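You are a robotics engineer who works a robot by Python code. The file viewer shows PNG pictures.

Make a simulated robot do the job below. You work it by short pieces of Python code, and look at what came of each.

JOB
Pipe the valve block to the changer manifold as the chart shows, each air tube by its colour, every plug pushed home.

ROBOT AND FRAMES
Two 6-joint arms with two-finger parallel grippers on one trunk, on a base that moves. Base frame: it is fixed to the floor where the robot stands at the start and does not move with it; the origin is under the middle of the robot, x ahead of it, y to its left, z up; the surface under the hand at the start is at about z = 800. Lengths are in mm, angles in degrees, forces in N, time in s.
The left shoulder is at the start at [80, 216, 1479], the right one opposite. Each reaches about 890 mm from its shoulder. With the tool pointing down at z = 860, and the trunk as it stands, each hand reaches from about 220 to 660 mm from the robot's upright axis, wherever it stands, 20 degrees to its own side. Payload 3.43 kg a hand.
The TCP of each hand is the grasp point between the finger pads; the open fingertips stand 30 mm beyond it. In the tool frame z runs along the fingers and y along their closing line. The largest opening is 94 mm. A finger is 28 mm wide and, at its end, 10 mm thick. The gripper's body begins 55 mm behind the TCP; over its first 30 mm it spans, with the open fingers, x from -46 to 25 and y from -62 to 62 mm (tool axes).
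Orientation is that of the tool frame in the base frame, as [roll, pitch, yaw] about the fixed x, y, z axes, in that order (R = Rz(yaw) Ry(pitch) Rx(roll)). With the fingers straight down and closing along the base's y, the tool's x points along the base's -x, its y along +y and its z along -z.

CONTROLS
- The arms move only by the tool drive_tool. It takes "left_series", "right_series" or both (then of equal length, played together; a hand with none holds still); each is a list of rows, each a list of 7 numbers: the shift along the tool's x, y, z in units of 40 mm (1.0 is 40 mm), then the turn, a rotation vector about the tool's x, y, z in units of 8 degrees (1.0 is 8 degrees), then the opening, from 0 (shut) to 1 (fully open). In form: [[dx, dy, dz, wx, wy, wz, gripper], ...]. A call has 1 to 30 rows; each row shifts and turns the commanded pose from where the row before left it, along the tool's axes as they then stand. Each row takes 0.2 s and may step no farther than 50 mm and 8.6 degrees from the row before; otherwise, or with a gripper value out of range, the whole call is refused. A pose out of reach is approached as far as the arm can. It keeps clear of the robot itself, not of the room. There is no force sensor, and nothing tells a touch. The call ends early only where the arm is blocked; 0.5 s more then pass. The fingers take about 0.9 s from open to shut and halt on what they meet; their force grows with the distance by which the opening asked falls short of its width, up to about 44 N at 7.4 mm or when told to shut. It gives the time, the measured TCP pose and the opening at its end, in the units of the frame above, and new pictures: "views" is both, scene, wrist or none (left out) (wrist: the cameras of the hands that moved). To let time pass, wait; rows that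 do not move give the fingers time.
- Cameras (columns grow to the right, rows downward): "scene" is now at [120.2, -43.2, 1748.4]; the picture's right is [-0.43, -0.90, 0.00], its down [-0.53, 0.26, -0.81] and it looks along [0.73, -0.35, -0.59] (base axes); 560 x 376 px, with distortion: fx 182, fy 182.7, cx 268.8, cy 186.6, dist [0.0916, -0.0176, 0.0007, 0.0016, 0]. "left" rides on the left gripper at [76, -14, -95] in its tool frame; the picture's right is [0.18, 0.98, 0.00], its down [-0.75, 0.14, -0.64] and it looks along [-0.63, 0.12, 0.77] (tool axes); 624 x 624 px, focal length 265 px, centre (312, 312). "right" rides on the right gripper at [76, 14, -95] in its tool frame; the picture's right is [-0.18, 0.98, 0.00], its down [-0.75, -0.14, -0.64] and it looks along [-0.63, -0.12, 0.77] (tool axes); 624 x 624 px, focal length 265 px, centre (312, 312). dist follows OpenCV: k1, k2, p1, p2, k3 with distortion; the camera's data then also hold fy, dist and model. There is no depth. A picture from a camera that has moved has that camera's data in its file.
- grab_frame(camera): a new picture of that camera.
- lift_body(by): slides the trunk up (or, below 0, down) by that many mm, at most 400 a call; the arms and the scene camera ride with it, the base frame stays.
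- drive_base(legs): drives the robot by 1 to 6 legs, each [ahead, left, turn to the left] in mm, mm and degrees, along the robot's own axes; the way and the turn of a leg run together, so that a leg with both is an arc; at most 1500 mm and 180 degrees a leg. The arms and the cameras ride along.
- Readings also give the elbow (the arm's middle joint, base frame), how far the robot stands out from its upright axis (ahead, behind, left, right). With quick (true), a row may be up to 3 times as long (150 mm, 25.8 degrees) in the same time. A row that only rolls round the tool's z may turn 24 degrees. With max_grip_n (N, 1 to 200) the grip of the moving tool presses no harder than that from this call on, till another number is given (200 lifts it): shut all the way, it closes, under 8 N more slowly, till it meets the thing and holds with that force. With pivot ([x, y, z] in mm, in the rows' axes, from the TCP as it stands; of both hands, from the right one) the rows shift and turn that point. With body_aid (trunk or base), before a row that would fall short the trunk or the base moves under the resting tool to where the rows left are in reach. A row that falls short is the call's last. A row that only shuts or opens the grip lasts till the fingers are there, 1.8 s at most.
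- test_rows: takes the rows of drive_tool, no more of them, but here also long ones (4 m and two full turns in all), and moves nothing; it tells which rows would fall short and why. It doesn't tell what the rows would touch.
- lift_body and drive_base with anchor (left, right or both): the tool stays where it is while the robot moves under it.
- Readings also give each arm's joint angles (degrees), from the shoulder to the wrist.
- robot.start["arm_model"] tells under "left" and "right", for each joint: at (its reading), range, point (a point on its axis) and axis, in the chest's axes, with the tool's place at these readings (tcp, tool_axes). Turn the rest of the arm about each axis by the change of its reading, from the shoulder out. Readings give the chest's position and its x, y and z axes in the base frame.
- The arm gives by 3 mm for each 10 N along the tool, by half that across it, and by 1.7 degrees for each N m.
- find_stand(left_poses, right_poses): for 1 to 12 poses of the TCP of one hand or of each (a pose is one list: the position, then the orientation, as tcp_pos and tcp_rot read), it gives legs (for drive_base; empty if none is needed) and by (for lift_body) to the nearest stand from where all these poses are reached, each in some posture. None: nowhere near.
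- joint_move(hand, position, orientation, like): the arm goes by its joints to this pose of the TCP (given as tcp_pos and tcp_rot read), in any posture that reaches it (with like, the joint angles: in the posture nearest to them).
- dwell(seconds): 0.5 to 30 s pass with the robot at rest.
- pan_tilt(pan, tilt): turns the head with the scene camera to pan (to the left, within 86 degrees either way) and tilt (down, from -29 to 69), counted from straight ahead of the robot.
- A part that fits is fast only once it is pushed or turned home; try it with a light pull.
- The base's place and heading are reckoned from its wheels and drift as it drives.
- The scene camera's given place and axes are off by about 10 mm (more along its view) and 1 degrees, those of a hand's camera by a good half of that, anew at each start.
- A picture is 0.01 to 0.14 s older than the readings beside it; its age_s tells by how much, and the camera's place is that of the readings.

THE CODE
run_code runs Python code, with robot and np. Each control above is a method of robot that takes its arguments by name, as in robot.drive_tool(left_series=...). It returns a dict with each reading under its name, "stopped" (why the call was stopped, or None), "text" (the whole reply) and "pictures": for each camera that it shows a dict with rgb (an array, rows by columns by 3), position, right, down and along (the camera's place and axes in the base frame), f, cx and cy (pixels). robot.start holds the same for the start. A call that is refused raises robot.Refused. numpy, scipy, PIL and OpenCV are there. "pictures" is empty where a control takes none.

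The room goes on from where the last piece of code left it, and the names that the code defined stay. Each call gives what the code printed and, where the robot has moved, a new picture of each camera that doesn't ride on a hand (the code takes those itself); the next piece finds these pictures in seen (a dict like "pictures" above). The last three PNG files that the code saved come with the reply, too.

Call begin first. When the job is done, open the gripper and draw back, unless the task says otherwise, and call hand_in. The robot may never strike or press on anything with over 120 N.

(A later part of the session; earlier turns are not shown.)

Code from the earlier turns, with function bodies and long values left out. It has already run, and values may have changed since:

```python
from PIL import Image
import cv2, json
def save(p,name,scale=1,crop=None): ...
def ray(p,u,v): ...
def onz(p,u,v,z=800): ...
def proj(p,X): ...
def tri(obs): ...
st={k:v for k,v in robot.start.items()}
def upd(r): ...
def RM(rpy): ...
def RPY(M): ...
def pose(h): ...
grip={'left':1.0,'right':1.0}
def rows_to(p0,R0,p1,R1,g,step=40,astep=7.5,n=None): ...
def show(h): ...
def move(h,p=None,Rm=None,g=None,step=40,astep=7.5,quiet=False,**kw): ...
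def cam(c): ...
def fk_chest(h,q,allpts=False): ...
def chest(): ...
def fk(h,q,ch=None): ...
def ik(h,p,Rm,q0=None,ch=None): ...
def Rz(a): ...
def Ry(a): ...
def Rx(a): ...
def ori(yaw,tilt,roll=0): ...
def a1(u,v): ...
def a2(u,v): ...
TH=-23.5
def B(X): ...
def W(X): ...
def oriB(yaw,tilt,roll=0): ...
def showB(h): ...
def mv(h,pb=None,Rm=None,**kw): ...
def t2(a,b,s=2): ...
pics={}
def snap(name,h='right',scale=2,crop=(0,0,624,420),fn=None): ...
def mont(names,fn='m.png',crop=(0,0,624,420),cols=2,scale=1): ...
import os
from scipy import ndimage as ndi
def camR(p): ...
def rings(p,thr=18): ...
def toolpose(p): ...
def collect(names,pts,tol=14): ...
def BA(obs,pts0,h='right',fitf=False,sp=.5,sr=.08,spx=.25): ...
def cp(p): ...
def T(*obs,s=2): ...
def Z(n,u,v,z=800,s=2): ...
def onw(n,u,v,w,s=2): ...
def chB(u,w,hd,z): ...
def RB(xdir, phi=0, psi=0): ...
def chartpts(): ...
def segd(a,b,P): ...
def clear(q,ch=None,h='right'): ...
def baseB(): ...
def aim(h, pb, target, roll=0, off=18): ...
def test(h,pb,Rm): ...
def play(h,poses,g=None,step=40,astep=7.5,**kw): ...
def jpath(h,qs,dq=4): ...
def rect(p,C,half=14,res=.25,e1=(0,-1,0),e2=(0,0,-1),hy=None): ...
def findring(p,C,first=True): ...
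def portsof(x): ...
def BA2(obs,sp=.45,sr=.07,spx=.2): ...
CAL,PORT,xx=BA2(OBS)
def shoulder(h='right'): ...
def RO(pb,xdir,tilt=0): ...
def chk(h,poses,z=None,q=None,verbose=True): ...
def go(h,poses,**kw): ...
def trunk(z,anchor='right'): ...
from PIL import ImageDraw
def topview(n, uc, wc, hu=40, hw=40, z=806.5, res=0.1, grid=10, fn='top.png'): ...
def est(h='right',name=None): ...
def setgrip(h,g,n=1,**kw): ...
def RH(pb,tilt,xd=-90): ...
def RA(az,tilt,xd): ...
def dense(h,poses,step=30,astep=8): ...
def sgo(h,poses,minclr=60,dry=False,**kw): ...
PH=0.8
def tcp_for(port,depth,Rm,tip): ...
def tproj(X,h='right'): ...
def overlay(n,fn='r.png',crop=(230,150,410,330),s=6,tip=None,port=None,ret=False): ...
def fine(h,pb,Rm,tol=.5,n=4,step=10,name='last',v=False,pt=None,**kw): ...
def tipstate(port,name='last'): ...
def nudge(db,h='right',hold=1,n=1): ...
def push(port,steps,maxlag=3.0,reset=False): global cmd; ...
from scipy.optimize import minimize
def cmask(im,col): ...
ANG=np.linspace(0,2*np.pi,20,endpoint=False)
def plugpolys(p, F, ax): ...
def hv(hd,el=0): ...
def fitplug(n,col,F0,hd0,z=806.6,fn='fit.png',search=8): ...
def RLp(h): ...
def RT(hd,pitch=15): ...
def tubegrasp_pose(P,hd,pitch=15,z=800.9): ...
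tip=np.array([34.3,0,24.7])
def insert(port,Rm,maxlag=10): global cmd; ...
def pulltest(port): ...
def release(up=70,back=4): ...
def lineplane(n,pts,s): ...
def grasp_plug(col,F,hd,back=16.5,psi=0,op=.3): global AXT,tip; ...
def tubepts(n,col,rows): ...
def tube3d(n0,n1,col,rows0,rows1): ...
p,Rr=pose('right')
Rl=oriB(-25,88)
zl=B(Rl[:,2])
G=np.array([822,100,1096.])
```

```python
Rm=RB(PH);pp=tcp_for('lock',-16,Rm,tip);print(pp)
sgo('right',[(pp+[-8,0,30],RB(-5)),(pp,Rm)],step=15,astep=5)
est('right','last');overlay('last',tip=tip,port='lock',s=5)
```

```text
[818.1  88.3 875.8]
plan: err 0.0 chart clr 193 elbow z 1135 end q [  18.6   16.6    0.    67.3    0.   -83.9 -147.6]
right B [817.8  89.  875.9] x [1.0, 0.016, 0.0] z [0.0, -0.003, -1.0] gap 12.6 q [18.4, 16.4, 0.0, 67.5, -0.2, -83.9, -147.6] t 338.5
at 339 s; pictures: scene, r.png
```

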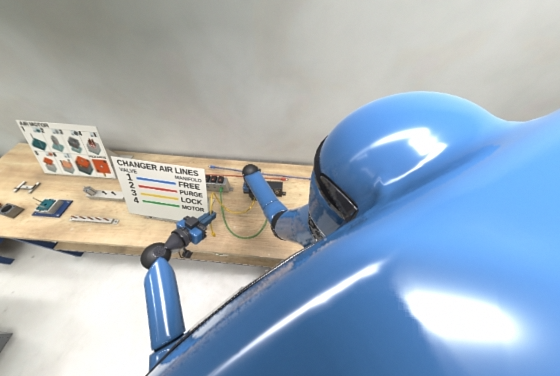

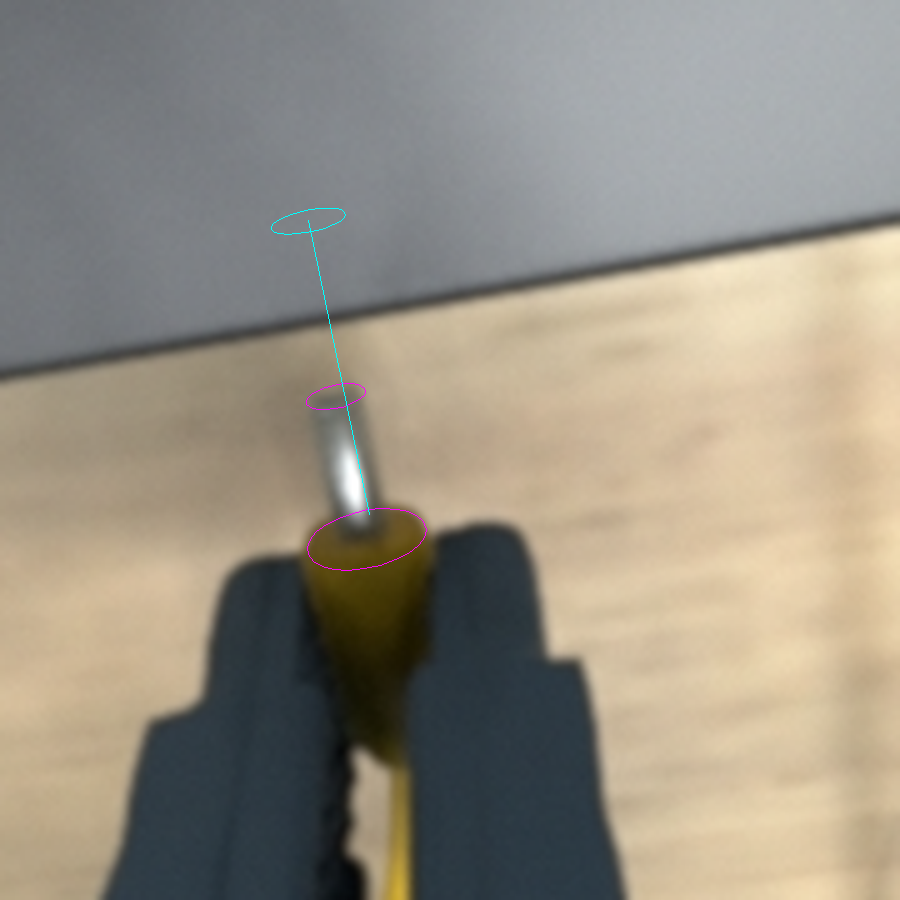

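```python
for k in PORT: PORT[k]=PORT[k]-[0,0,.6]
ok=insert('lock',Rm)
if ok: push('lock',[1.5],maxlag=11)
```

```text
fine [829.5  88.9 874.8] err [ 0.6 -0.3  0.4] 0.26 gap 12.6
cmd -2.6 tip [-3.9 -0.2 -0.1] ang [0.1 0. ] lag 1.3 gap 12.6
cmd -0.6 tip [-0.7 -0.5 -0.6] ang [0. 0.] lag 0.1 gap 12.6
cmd 1.4 tip [ 1.5 -0.2 -0. ] ang [ 0.  -0.1] lag -0.1 gap 12.6
cmd 3.4 tip [ 3.4  0.  -1.7] ang [ 0.2 -0.1] lag 0.0 gap 12.6
cmd 5.4 tip [ 4.4  0.8 -0. ] ang [ 0.2 -0.2] lag 1.0 gap 12.6
cmd 7.4 tip [ 3.8  0.5 -1.2] ang [ 0.3 -0.3] lag 3.6 gap 12.6
cmd 9.4 tip [ 8.   0.  -0.7] ang [ 0.2 -0.3] lag 1.4 gap 12.6
cmd 11.4 tip [10.1  0.4 -0.5] ang [ 0.2 -0.3] lag 1.3 gap 12.6
cmd 13.4 tip [10.6  0.9 -0.8] ang [ 0.3 -0.4] lag 2.8 gap 12.6
cmd 15.4 tip [ 9.8  0.  -0.3] ang [ 0.3 -0.7] lag 5.7 gap 12.6
cmd 17.4 tip [11.3  0.3 -0.2] ang [ 0.2 -0.7] lag 6.1 gap 12.6
cmd 18.9 tip [14.3  0.6 -1.2] ang [ 0.3 -0.7] lag 4.6 gap 12.6
cmd 20.9 tip [15.4  0.5 -0.4] ang [ 0.3 -0.8] lag 5.6 gap 12.6
cmd 22.9 tip [15.9  0.6 -1. ] ang [ 0.3 -0.9] lag 7.1 gap 12.6
cmd 24.4 tip [15.9  0.7 -1. ] ang [ 0.2 -1. ] lag 8.5 gap 12.6
home
cmd 25.9 tip [15.1  0.8 -0.7] ang [ 0.3 -1.2] lag 10.8 gap 12.6
at 352 s; pictures: scene
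```

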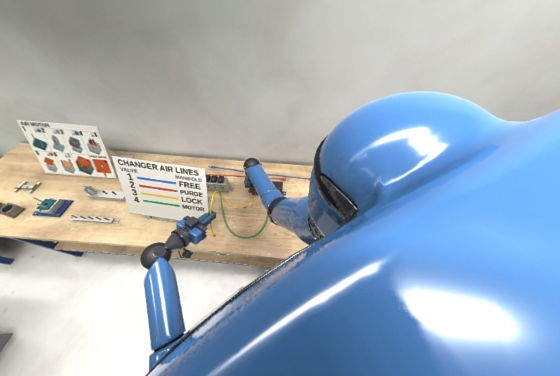

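```python
d=pulltest('lock');assert d>-1.8
release(up=80)
sgo('left',[([600,255,1100],oriB(-15,78))],step=15)
grip['right']=.6
Rh=oriB(100,90)
pth=[([800,20,1020],RB(-40)),([720,40,1020],oriB(75,40)),([640,110,1000],oriB(98,80)),([630,130,985],Rh)]
chk('right',pth)
print(test('right',*pth[0]))
```

```text
cmd 23.3 tip [15.1  1.1 -1.2] ang [ 0.2 -0.9] lag 8.2 gap 12.6
cmd 20.6 tip [15.1  0.9 -0.2] ang [ 0.3 -0.7] lag 5.5 gap 12.6
cmd 17.9 tip [15.4  0.7 -0.7] ang [ 0.1 -0.4] lag 2.6 gap 12.6
cmd 15.2 tip [15.6  1.  -0.5] ang [ 0.1 -0.1] lag -0.4 gap 12.6
cmd 12.5 tip [15.1  1.1 -0.4] ang [0.  0.1] lag -2.5 gap 12.6
moved on pull -0.1
cmd 14.7 tip [15.   1.2 -0.4] ang [0.  0.1] lag -0.3 gap 12.6
gap 23.4
plan: err 0.0 chart clr 201 elbow z 1127 end q [-18.7   1.    0.   98.4  66.8 -52.3 -67.9]
left B [ 601.6  254.2 1098.8] x [-0.201, 0.054, -0.978] z [0.944, -0.255, -0.208] gap 5.1 q [-19.0, 1.1, 0.0, 98.2, 66.7, -52.0, -67.9] t 361.6
[ 800.   20. 1020.] [  25.4    9.     0.   103.7    0.  -112.7 -113.7] err 0.0 clr 280 260 elbow [ 524.8 -116.4 1136.6]
[ 720.   40. 1020.] [ 35.7 -15.5   0.  120.7  33.7 -83.1 -56.4] err 0.0 clr 386 277 elbow [ 382.1 -174.8 1129.7]
[ 640.  110. 1000.] [ 35.1 -16.6   0.   95.9  81.6 -79.8 -99.2] err 0.0 clr 375 234 elbow [ 375.8 -177.3 1130.9]
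[630. 130. 985.] [  30.8  -13.     0.    83.2   93.8  -79.7 -110.2] err 0.0 clr 354 214 elbow [ 398.4 -174.2 1127.3]
every row is in reach
at 362 s; pictures: scene
```

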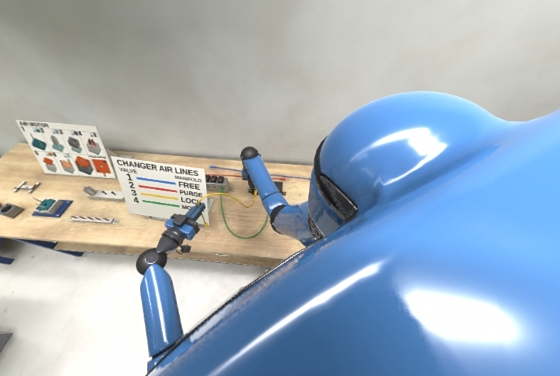

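```python
sgo('right',[([810,10,1000],RO([810,10,1000],-50,15))],step=25)
trunk(1410,'both')
sgo('right',[([730,10,1010],oriB(75,45))],step=25)
snap('rr',scale=1.5)
```

```text
plan: err 0.0 chart clr 211 elbow z 1127 end q [  27.3    0.6    0.   109.     0.   -94.5 -105.6]
right B [ 810.1    9.2 1002.9] x [0.636, -0.769, 0.07] z [0.236, 0.108, -0.966] gap 56.3 q [27.4, 0.6, 0.0, 109.3, 0.0, -94.9, -105.7] t 365.3
chest [168.4, -168.0, 1413.4]
right B [ 810.4    9.1 1002.6] x [0.636, -0.769, 0.07] z [0.237, 0.109, -0.965] gap 56.3 q [27.4, 4.6, 0.0, 118.7, 0.0, -108.3, -105.7] t 367.2
left B [ 601.4  254.8 1099.7] x [-0.2, 0.055, -0.978] z [0.945, -0.251, -0.208] gap 5.1 q [-18.9, 3.0, 0.0, 109.7, 58.4, -58.3, -53.6] t 367.2
plan: err 0.0 chart clr 282 elbow z 1049 end q [ 45.5 -13.5   0.  128.9  41.3 -94.1 -57.6]
right B [ 730.2    9.4 1008.8] x [-0.185, -0.681, -0.708] z [0.184, 0.684, -0.706] gap 56.3 q [45.6, -13.8, 0.0, 128.9, 41.4, -93.8, -57.8] t 370.1
at 370 s; pictures: scene, rr.png
```

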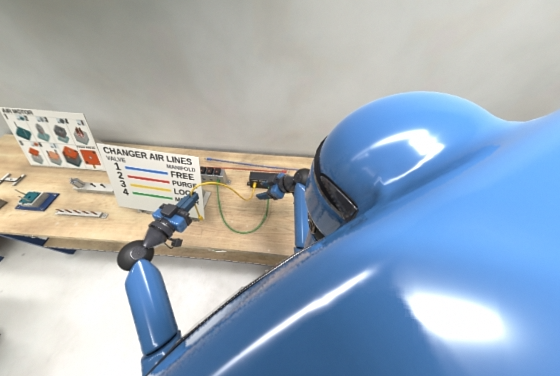

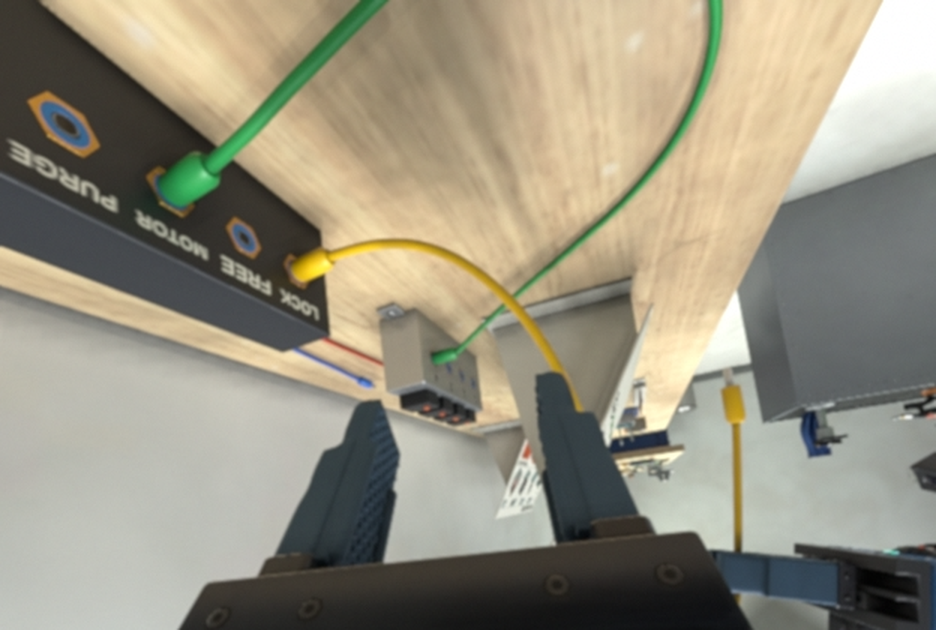

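```python
grip['right']=.5
sgo('right',[([690,90,1000],oriB(98,75)),([670,160,985],oriB(108,88))],step=25);upd(robot.dwell(seconds=1));est('right','k0')
sgo('right',[([615,180,985],Rh)],step=20);upd(robot.dwell(seconds=1));est('right','k1')
mont(['k0','k1'],crop=(162,80,462,380),scale=2.5)
```

```text
plan: err 0.0 chart clr 174 elbow z 1049 end q [ 29.   -5.2   0.   91.5  88.3 -85.2 -93.5]
!! right hand out of reach, approached as far as the arm can: row 1 (row 1: the arm would meet the robot's body; short by 13.0 mm and 5.0 degrees)
right B [ 727.9   12.6 1008.8] x [-0.175, -0.673, -0.718] z [0.173, 0.697, -0.696] gap 47.4 q [45.6, -13.8, 0.0, 128.2, 42.5, -93.7, -58.5] t 371.2
plan: err 0.0 chart clr 172 elbow z 1054 end q [ 18.9 -15.5   0.   99.6  92.5 -67.3 -96.4]
!! right hand out of reach, approached as far as the arm can: row 1 (row 1: the arm would meet the robot's body; short by 18.0 mm and 5.0 degrees)
right B [ 727.8   12.5 1008.8] x [-0.174, -0.674, -0.718] z [0.171, 0.697, -0.696] gap 47.4 q [45.6, -13.8, 0.0, 128.2, 42.5, -93.7, -58.5] t 372.5
at 374 s; pictures: scene, m.png
```

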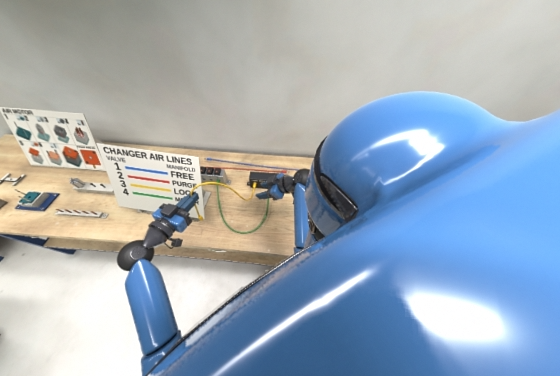

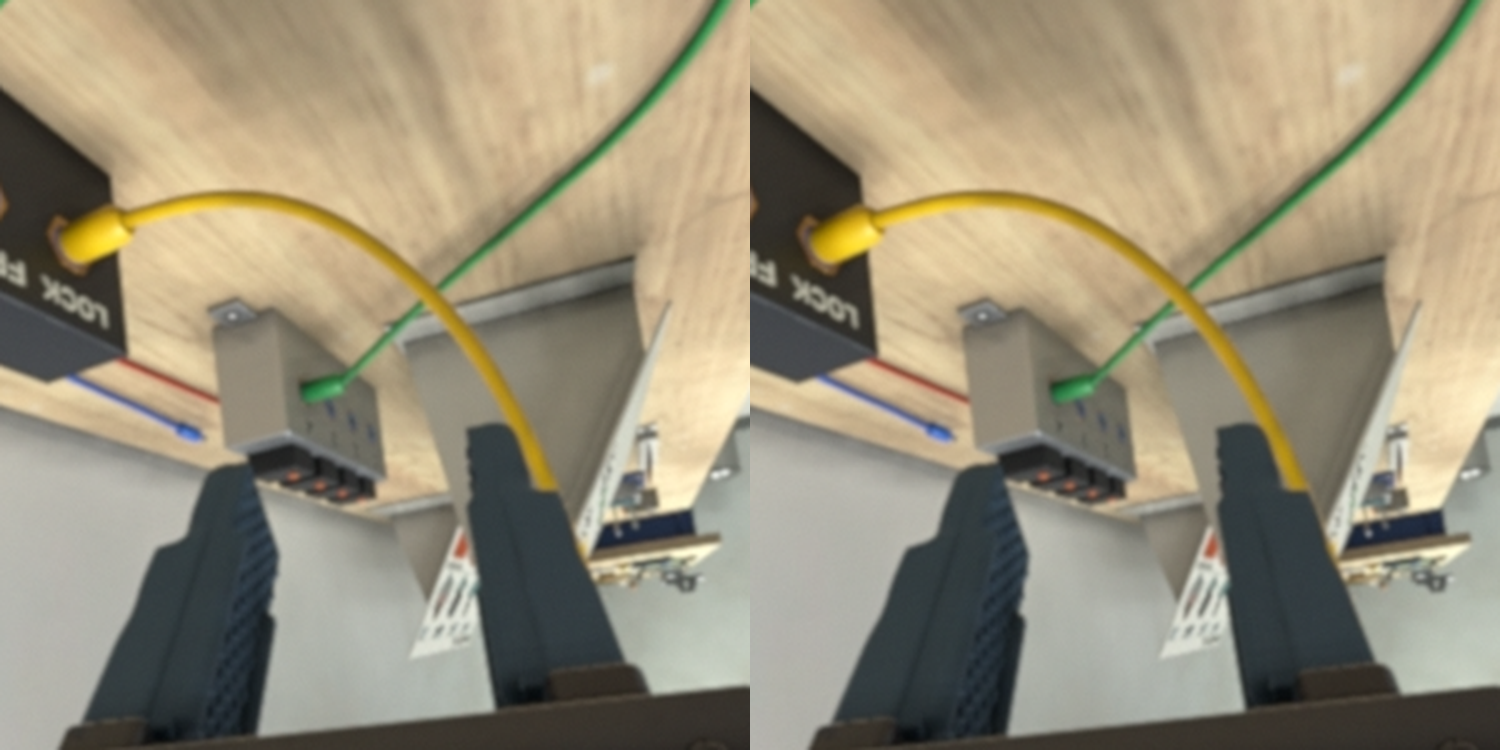

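```python
Rh=oriB(108,90)
q1,e=ik('right',W([690,150,985]),oriB(115,88));print(q1,e)
pp=jpath('right',[[46,-8,0,120,55,-95,-66],q1],dq=5);print(np.array([B(p) for p,_ in pp]))
play('right',pp);upd(robot.dwell(seconds=1));est('right','k0')
sgo('right',[([625,195,985],Rh)],step=20);upd(robot.dwell(seconds=1));est('right','k1')
mont(['k0','k1'],crop=(162,80,462,380),scale=2.5)
```

```text
[ 31.8   1.1   0.   84.8  87.6 -94.9 -94.3] 1.6764621072992657e-13
[[ 732.8   22.6 1009.9]
 [ 738.1   32.1 1013.8]
 [ 743.4   40.8 1018.8]
 [ 737.2   58.1 1011.1]
 [ 730.4   74.4 1004.6]
 [ 723.3   89.5  999.3]
 [ 716.1  103.6  994.9]
 [ 709.   116.6  991.5]
 [ 702.2  128.7  988.8]
 [ 695.8  139.8  986.7]
 [ 690.   150.   985. ]]
right B [692.4 147.8 986. ] x [0.016, -0.031, -0.999] z [-0.421, 0.907, -0.035] gap 47.4 q [31.9, 1.1, 0.0, 84.6, 87.6, -95.0, -94.5] t 376.5
plan: err 0.0 chart clr 150 elbow z 1049 end q [ 19.3  -8.8   0.   93.8  91.3 -75.6 -95.2]
right B [623.8 196.3 984.8] x [0.001, -0.001, -1.0] z [-0.314, 0.949, -0.002] gap 47.5 q [18.9, -8.9, 0.0, 93.8, 91.2, -75.4, -95.2] t 379.8
at 381 s; pictures: scene, m.png
```

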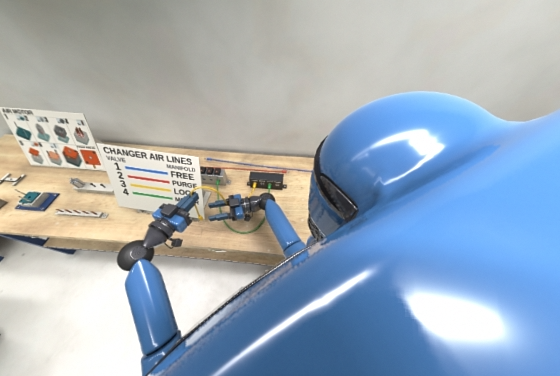

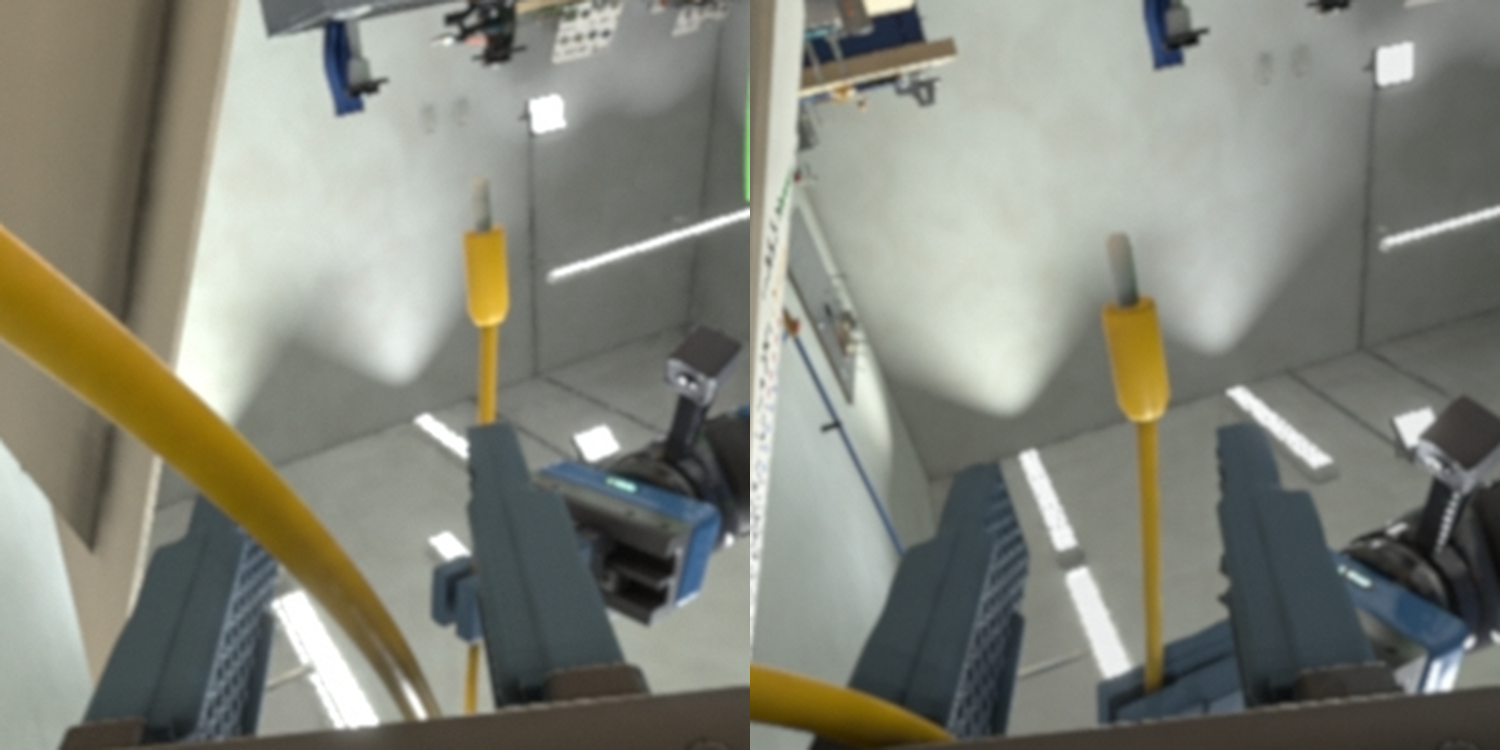

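```python
print('front',T(('k0',162+484/2.5,80+231/2.5),('k1',162+(1128-750)/2.5,80+305/2.5),s=1))
sgo('right',[([692,148,986],oriB(115,88)),([715,95,990],oriB(112,85))],step=15);upd(robot.dwell(seconds=1));snap('k2',scale=1.5)
snap('ll','left',scale=1.5);save(cam('scene'),'s.png',7,(160,150,300,260))
```

```text
front (array([595.6, 255.5, 953.2]), [0.62, 0.62])
plan: err 0.0 chart clr 157 elbow z 1049 end q [  41.5    0.5    0.    88.3   84.6 -101.6  -92.3]
right B [714.3  93.7 990.2] x [0.031, -0.074, -0.997] z [-0.37, 0.926, -0.08] gap 47.4 q [41.7, 0.0, 0.0, 88.6, 84.9, -101.4, -92.5] t 383.5
at 385 s; pictures: scene, k2.png, ll.png, s.png
```

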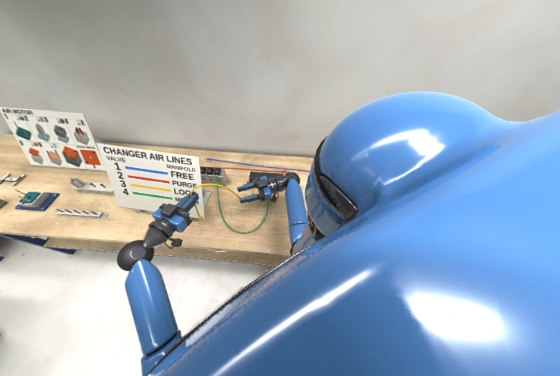

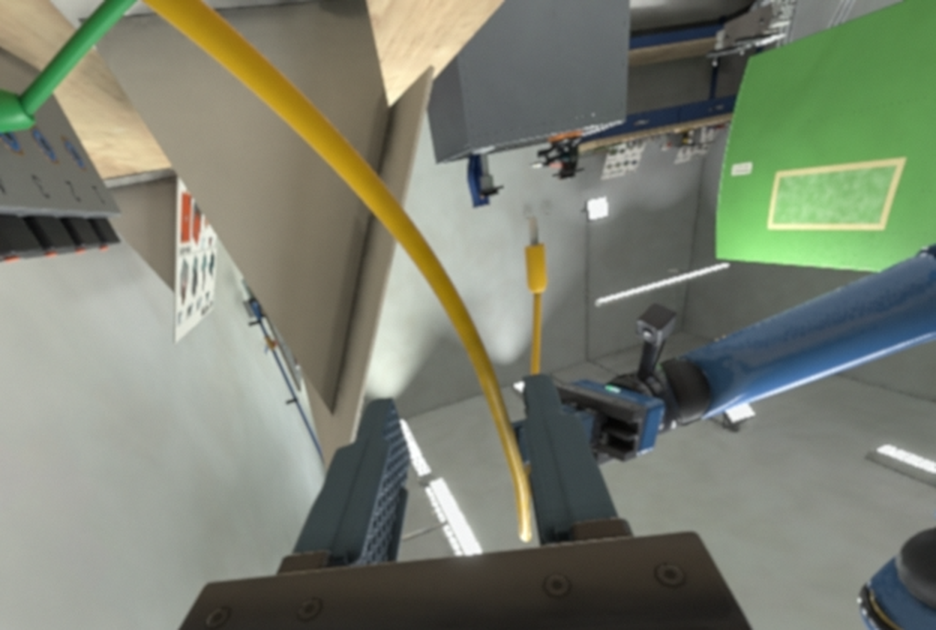

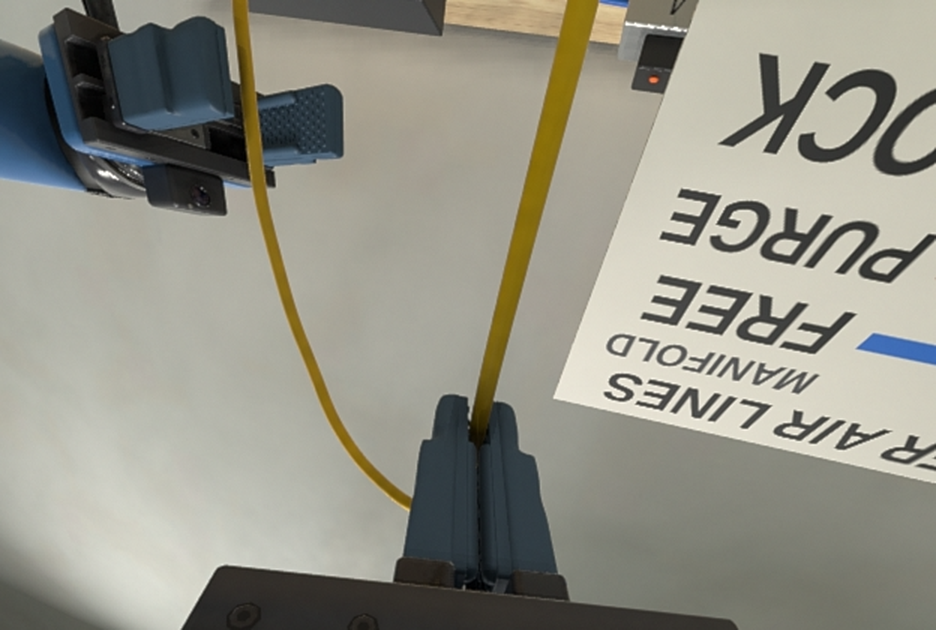

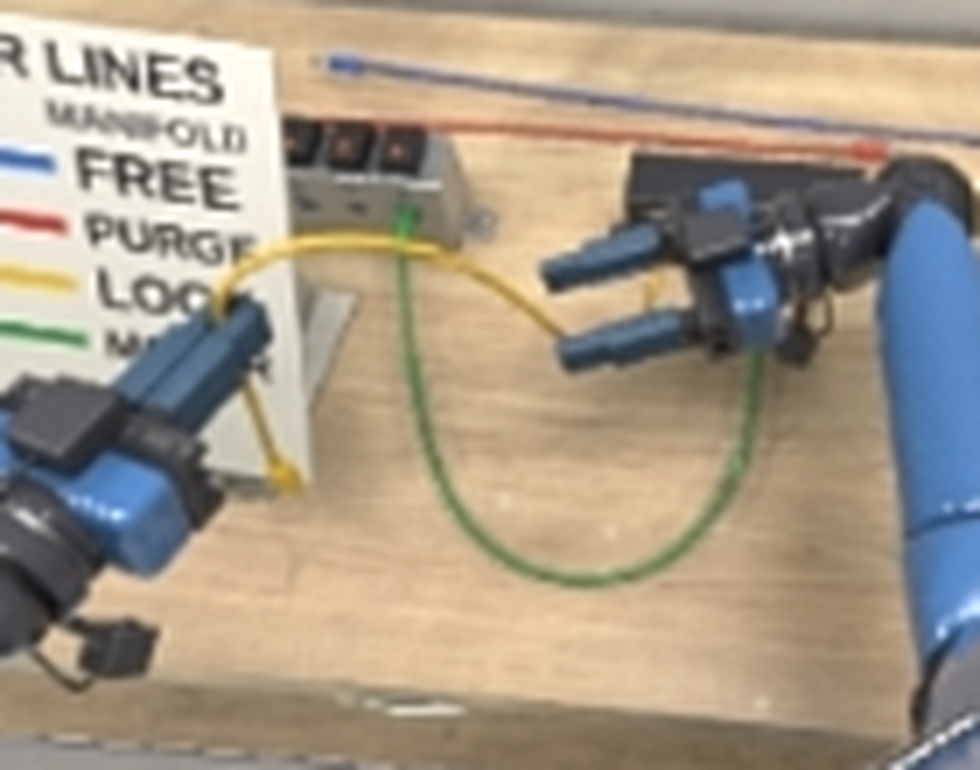

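```python
sgo('right',[([715,60,995],oriB(122,85))],step=15)
sgo('left',[([612,335,1090],oriB(-20,58))],step=12,astep=3)
grip['right']=.35
sgo('right',[([630,85,985],oriB(128,88)),([585,170,980],oriB(115,90))],step=20);upd(robot.dwell(seconds=1));est('right','k0')
save(pics['k0'],'r.png',1.5,(0,0,624,420));save(cam('scene'),'s.png',7,(150,150,300,270))
```

```text
plan: err 0.6 chart clr 252 elbow z 1053 end q [  45.1    5.     0.    83.9   84.  -115.   -93.5]
right B [715.8  59.4 993. ] x [0.046, -0.076, -0.996] z [-0.525, 0.847, -0.089] gap 47.4 q [45.2, 4.9, 0.0, 83.8, 83.8, -114.9, -93.7] t 385.6
plan: err 0.0 chart clr 192 elbow z 1060 end q [-12.3  18.8   0.   99.2  47.4 -82.4 -50.1]
left B [ 613.4  336.7 1088.9] x [-0.495, 0.179, -0.85] z [0.795, -0.301, -0.527] gap 5.1 q [-12.1, 18.9, 0.0, 98.7, 48.1, -82.5, -50.5] t 387.7
plan: err 0.9 chart clr 182 elbow z 1049 end q [ 20.2 -12.2   0.   95.9  90.7 -83.5 -96.3]
right B [583.4 173.2 979.7] x [0.005, -0.007, -1.0] z [-0.418, 0.908, -0.008] gap 33.4 q [19.4, -12.3, 0.0, 96.3, 90.3, -82.4, -96.1] t 390.7
at 392 s; pictures: scene, r.png, s.png
```

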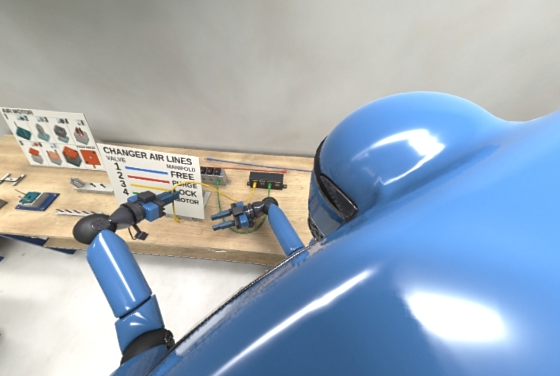

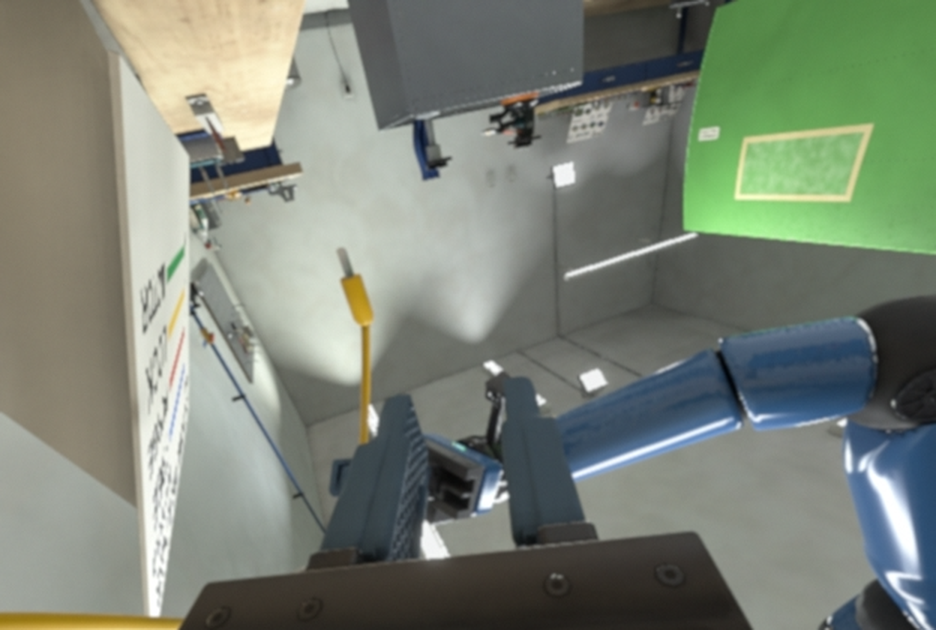

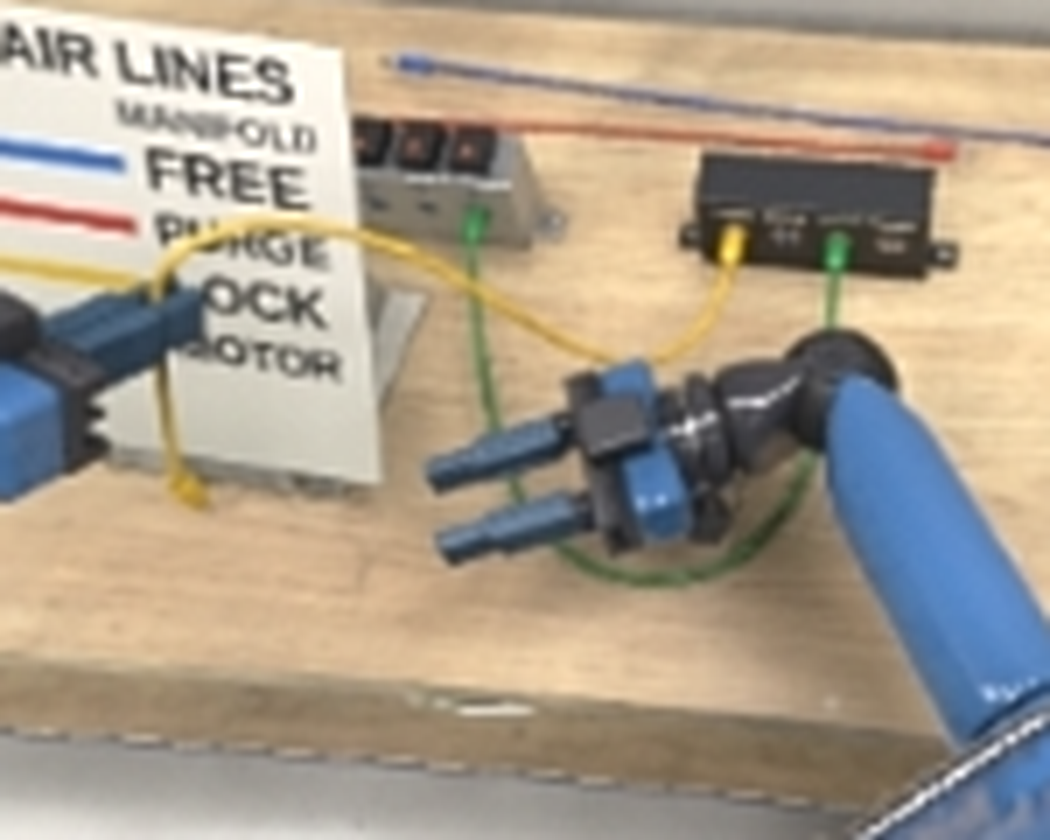

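```python
def basis(ax):
    r=np.array([0,0,1.]) if abs(ax[2])<.8 else np.array([1.,0,0]);e2=np.cross(r,ax);e2/=np.linalg.norm(e2);return e2,np.cross(ax,e2)
def hullof(p,F,ax,secs):
    e2,e3=basis(ax);circ=np.cos(ANG)[:,None]*e2+np.sin(ANG)[:,None]*e3
    X=np.vstack([F+s*ax+r*circ for s,r in secs]);return cv2.convexHull(proj(p,X@Rz(TH).T).astype(np.float32))[:,0]
BODY=[(0,6.3),(-.6,6.6),(-24,6.6),(-29.5,4.2)];STEM=[(0,3),(15.5,3),(16,2.5)]
def plugpolys(p,F,ax): return hullof(p,F,ax,BODY),hullof(p,F,ax,STEM)
def fit3d(names,col,F0,ax0,fn='fit.png',tiltprior=3):
    F0=np.array(F0,float);ax0=np.array(ax0,float);e2,e3=basis(ax0);V=[]
    for n in names:
        p=cp(n);uv=proj(p,W(F0-8*ax0));dist=np.linalg.norm(W(F0)-p['position']);rad=int(36*265/dist)+8;ss=max(2,int(dist/40))
        x0,y0=int(uv[0])-rad,int(uv[1])-rad
        im=np.asarray(Image.fromarray(np.asarray(p['rgb']).astype(np.uint8)).crop((x0,y0,x0+2*rad,y0+2*rad)))
        V.append((p,np.array([x0,y0]),ss,im,cv2.resize(cmask(im,col),None,fx=ss,fy=ss,interpolation=cv2.INTER_LINEAR)))
    def dec(x):
        ax=ax0+np.radians(x[3])*e2+np.radians(x[4])*e3;return x[:3],ax/np.linalg.norm(ax)
    def res(x):
        F,ax=dec(x);out=[]
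        for p,o,ss,im,m in V:
            b,s=plugpolys(p,F,ax);M=np.zeros(m.shape,np.uint8)
            for poly,val in ((b,255),(hullof(p,F,ax,[(-29,3),(-60,3)]),255),(s,0)):
                if val==0 and (B(p['position'])-F)@ax<0: continue
                cv2.fillConvexPoly(M,np.round(((poly-o)*ss-.5)*16).astype(np.int32),val,cv2.LINE_AA,4)
            out.append(float(((cv2.GaussianBlur(M.astype(np.float32)/255,(0,0),ss*.9)-m)**2).sum())/ss**2)
        return sum(out)+(x[3]**2+x[4]**2)/tiltprior**2
    x=np.r_[F0,0,0]
    for sc in (3,1,.5): x=minimize(res,x,method='Nelder-Mead',options=dict(initial_simplex=x+np.vstack([np.zeros(5),np.diag([sc,sc,sc,2*sc,2*sc])]),xatol=.03,fatol=.02)).x
    F,ax=dec(x);tiles=[]
    for p,o,ss,im,m in V:
        s=450/im.shape[0];I=Image.fromarray(im).resize((450,450),Image.LANCZOS);d=ImageDraw.Draw(I)
        for poly in plugpolys(p,F,ax):
            pts=[tuple((q-o)*s) for q in poly];d.line(pts+pts[:1],fill=(255,0,255))
        tiles.append(np.asarray(I))
    Image.fromarray(np.hstack(tiles)).save(fn);print('front',F,'axis',np.round(ax,3).tolist());return F,ax
def blobfront(n,col):
    m=cmask(np.asarray(pics[n]['rgb']),col)>.6;m[380:]=0;dt=ndi.distance_transform_edt(m);dt[:,:150]=0;dt[:,470:]=0
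    core=dt>.75*dt.max();lab,k=ndi.label(core);j=lab.ravel()[dt.argmax()];ys,xs=np.nonzero(lab==j);return xs.mean()+.5,ys.mean()+.5
sgo('right',[([600,265,985],oriB(110,90))],step=20);upd(robot.dwell(seconds=1));est('right','k1')
sgo('right',[([560,270,975],oriB(95,90))],step=20);upd(robot.dwell(seconds=1));est('right','k2')
Cc,e=T(*[(n,*blobfront(n,'yellow')) for n in('k0','k1','k2')],s=1);print(Cc,e)
F,ax=fit3d(['k0','k1','k2'],'yellow',Cc-[0,0,14],[0,0,-1])
```

```text
plan: err 0.0 chart clr 105 elbow z 1049 end q [  6.7  -3.9   0.   88.9  92.3 -65.1 -95.5]
right B [600.2 263.2 985.8] x [-0.006, 0.004, -1.0] z [-0.345, 0.938, 0.006] gap 33.4 q [6.7, -3.9, 0.0, 88.8, 92.7, -65.4, -95.6] t 393.2
plan: err 0.0 chart clr 122 elbow z 1050 end q [  -6.6  -13.3    0.    96.    99.8  -37.3 -102.2]
right B [559.6 271.7 974.3] x [0.002, 0.0, -1.0] z [-0.078, 0.997, 0.0] gap 33.4 q [-7.3, -13.3, 0.0, 95.7, 100.5, -36.1, -103.2] t 395.4
[578.5 132.6 893.4] [26.75, 45.71, 34.5]
code84:24: RuntimeWarning: invalid value encountered in cast
  cv2.fillConvexPoly(M,np.round(((poly-o)*ss-.5)*16).astype(np.int32),val,cv2.LINE_AA,4)
front [612.6  24.8 950.4] axis [0.0, -0.0, -1.0]
at 397 s; pictures: scene, fit.png
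```

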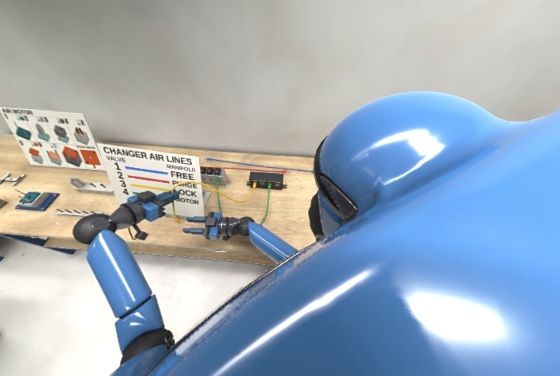

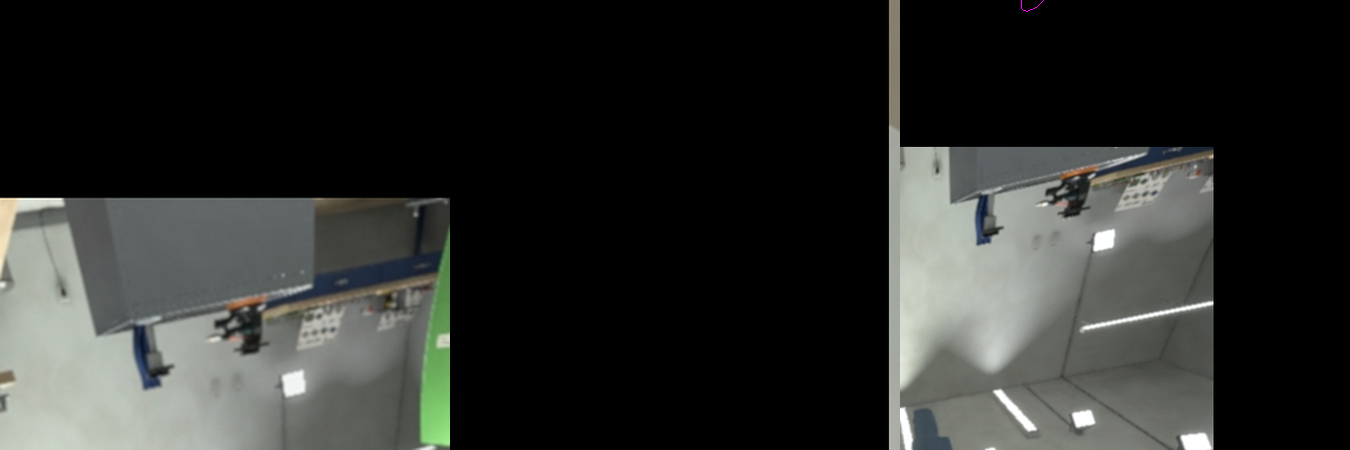

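```python
mont(['k0','k1','k2'],crop=(162,100,462,400),scale=1.6,cols=3)
```

```text
at 397 s; pictures: m.png
```

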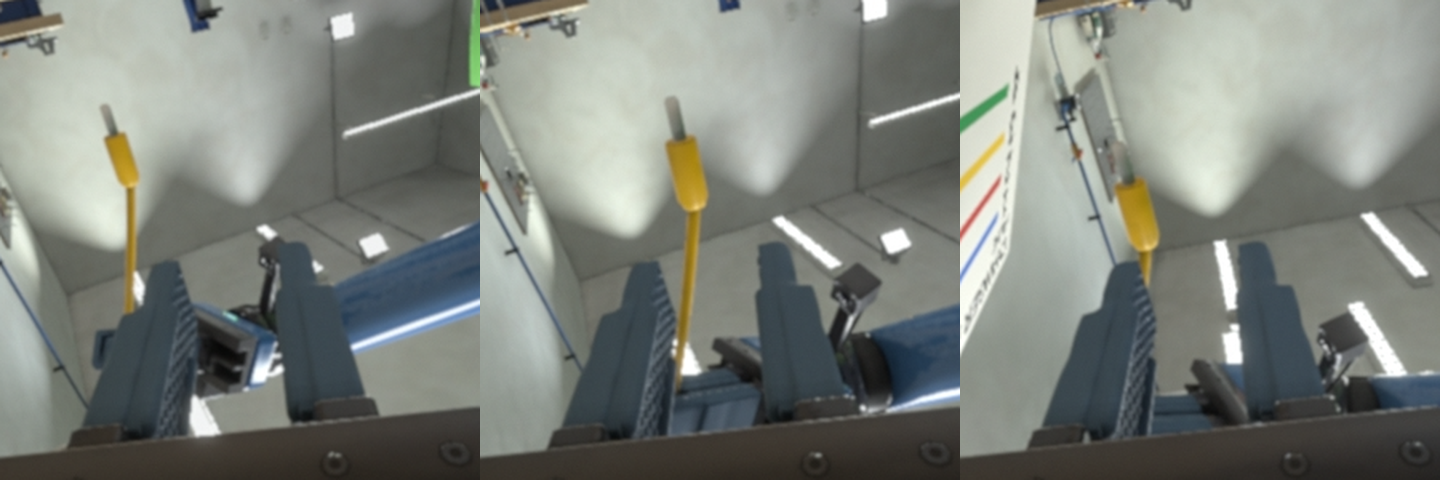

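```python
F0,e=T(('k0',162+115/1.6,100+135/1.6),('k1',162+(681-480)/1.6,100+141/1.6),('k2',162+(1130-960)/1.6,100+184/1.6),s=1);print(F0,e)
F,ax=fit3d(['k0','k1','k2'],'yellow',F0,[0,0,-1])
```

```text
[577.  346.1 948.8] [0.39, 0.36, 0.54]
front [576.1 347.5 949.4] axis [-0.087, -0.044, -0.995]
at 397 s; pictures: fit.png
```

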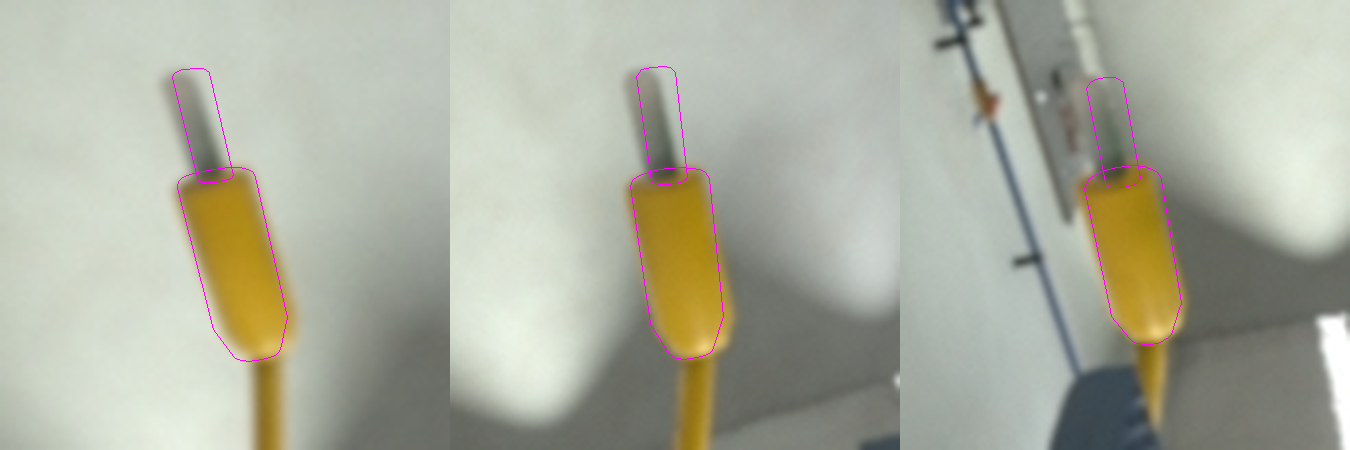

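```python
import inspect
def fit3d(names,col,F0,ax0,fn='fit.png',tiltprior=2):
    F0=np.array(F0,float);ax0=np.array(ax0,float);e2,e3=basis(ax0);V=[]
    for n in names:
        p=cp(n);uv=proj(p,W(F0-8*ax0));dist=np.linalg.norm(W(F0)-p['position']);rad=int(36*265/dist)+8;ss=max(2,int(dist/40))
        x0,y0=int(uv[0])-rad,int(uv[1])-rad
        im=np.asarray(Image.fromarray(np.asarray(p['rgb']).astype(np.uint8)).crop((x0,y0,x0+2*rad,y0+2*rad)))
        m=cv2.resize(cmask(im,col),None,fx=ss,fy=ss,interpolation=cv2.INTER_LINEAR);wt=np.zeros(m.shape,np.uint8)
        cv2.fillConvexPoly(wt,np.round((hullof(p,F0,ax0,[(6,12),(-26,12)])-[x0,y0])*ss).astype(np.int32),1)
        V.append((p,np.array([x0,y0]),ss,im,m,wt))
    def dec(x):
        ax=ax0+np.radians(x[3])*e2+np.radians(x[4])*e3;return x[:3],ax/np.linalg.norm(ax)
    def res(x):
        F,ax=dec(x);out=[]
        for p,o,ss,im,m,wt in V:
            b,s=plugpolys(p,F,ax);M=np.zeros(m.shape,np.uint8)
            for poly,val in ((b,255),(s,0)):
                if val==0 and (B(p['position'])-F)@ax<0: continue
                cv2.fillConvexPoly(M,np.round(((poly-o)*ss-.5)*16).astype(np.int32),val,cv2.LINE_AA,4)
            out.append(float((wt*(cv2.GaussianBlur(M.astype(np.float32)/255,(0,0),ss*.9)-m)**2).sum())/ss**2)
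        return sum(out)+(x[3]**2+x[4]**2)/tiltprior**2
    x=np.r_[F0,0,0]
    for sc in (2,1,.5): x=minimize(res,x,method='Nelder-Mead',options=dict(initial_simplex=x+np.vstack([np.zeros(5),np.diag([sc,sc,sc,2*sc,2*sc])]),xatol=.03,fatol=.02)).x
    F,ax=dec(x);tiles=[]
    for p,o,ss,im,m,wt in V:
        s=450/im.shape[0];I=Image.fromarray(im).resize((450,450),Image.LANCZOS);d=ImageDraw.Draw(I)
        for poly in plugpolys(p,F,ax):
            pts=[tuple((q-o)*s) for q in poly];d.line(pts+pts[:1],fill=(255,0,255))
        tiles.append(np.asarray(I))
    Image.fromarray(np.hstack(tiles)).save(fn);print('front',F,'axis',np.round(ax,3).tolist());return F,ax
F,ax=fit3d(['k0','k1','k2'],'yellow',F0,[0,0,-1])
Rh=oriB(102,90);zz=B(Rh[:,2]);pg=F+[0,0,17]-23*zz
sgo('right',[(pg-35*zz,Rh)],step=15);upd(robot.dwell(seconds=.5));est('right','k3')
fine('right',pg,Rh,n=2,tol=1,name='k4')
F,ax=fit3d(['k1','k2','k3','k4'],'yellow',F,[0,0,-1])
t,Rt=toolpose(pics['k4']);print('tip in tool',Rt.T@(W(F+16*ax)-t),Rt.T@W(ax))
```

```text
front [577.2 347.9 949.4] axis [0.007, 0.001, -1.0]
plan: err 0.0 chart clr 97 elbow z 1049 end q [  -0.6   -5.     0.    86.6   97.1  -50.2 -101. ]
right B [589.5 291.6 965. ] x [0.003, -0.004, -1.0] z [-0.208, 0.978, -0.005] gap 33.4 q [-0.7, -5.2, 0.0, 86.7, 96.9, -49.9, -101.0] t 397.8
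fine [581.8 325.8 967.1] err [ 0.1 -0.5 -0.7] 0.3 gap 33.4
front [577.4 350.5 949.4] axis [0.003, -0.039, -0.999]
tip in tool [33.6 -0.6 24.5] [ 1.  0. -0.]
at 401 s; pictures: scene, fit.png
```

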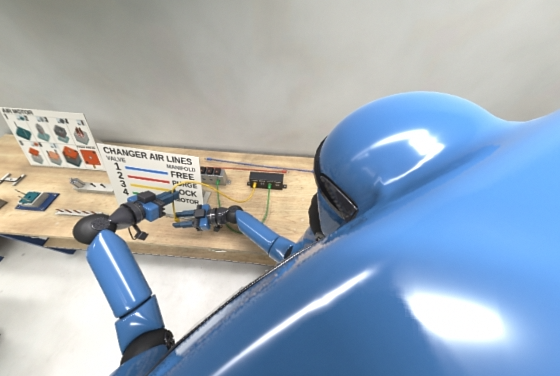

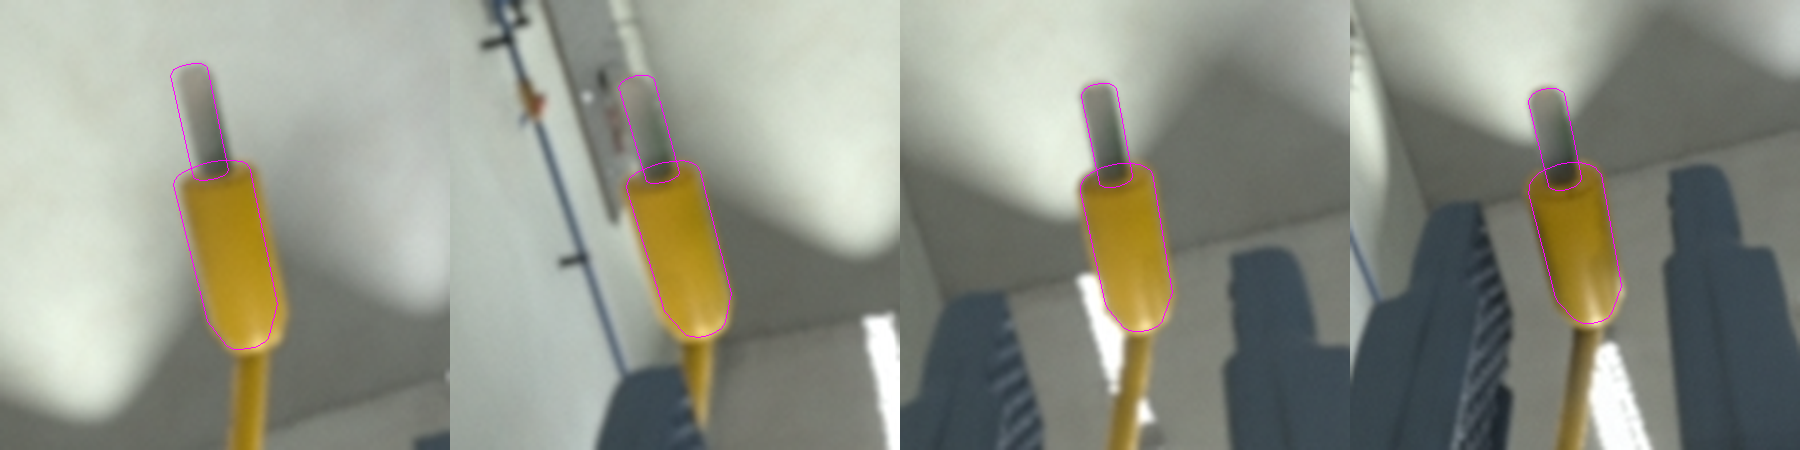

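```python
nudge(1.5*zz)
setgrip('right',0,2,max_grip_n=200);est('right','g2');assert st['right_finger_gap']>10
setgrip('left',.8,2,max_grip_n=200)
p,Rl=pose('left');sgo('left',[(B(p)-70*B(Rl[:,2]),Rl)],step=20)
grip['left']=1
pl=[490,335,1000];sgo('left',[(pl,aim('left',pl,[577,348,945],off=12))],step=25)
upd(robot.dwell(seconds=1));est('right','last');snap('ll','left',scale=2)
save(cam('scene'),'s.png',7,(150,150,300,270))
```

```text
gap 12.3
gap 75.5
plan: err 0.0 chart clr 213 elbow z 1080 end q [ -5.4  17.8   0.  107.9  51.5 -92.3 -48. ]
left B [ 557.3  356.7 1126.3] x [-0.494, 0.178, -0.851] z [0.796, -0.3, -0.525] gap 75.5 q [-5.1, 17.4, 0.0, 108.1, 51.7, -92.2, -48.2] t 405.3
plan: err 0.0 chart clr 249 elbow z 1049 end q [-12.7 -16.1   0.  108.4  61.1 -22.8 -62.3]
left B [ 490.4  334.2 1000.8] x [-0.14, -0.04, -0.989] z [0.936, 0.321, -0.146] gap 93.6 q [-12.8, -16.3, 0.0, 108.4, 61.9, -22.5, -63.5] t 407.3
at 408 s; pictures: scene, ll.png, s.png
```

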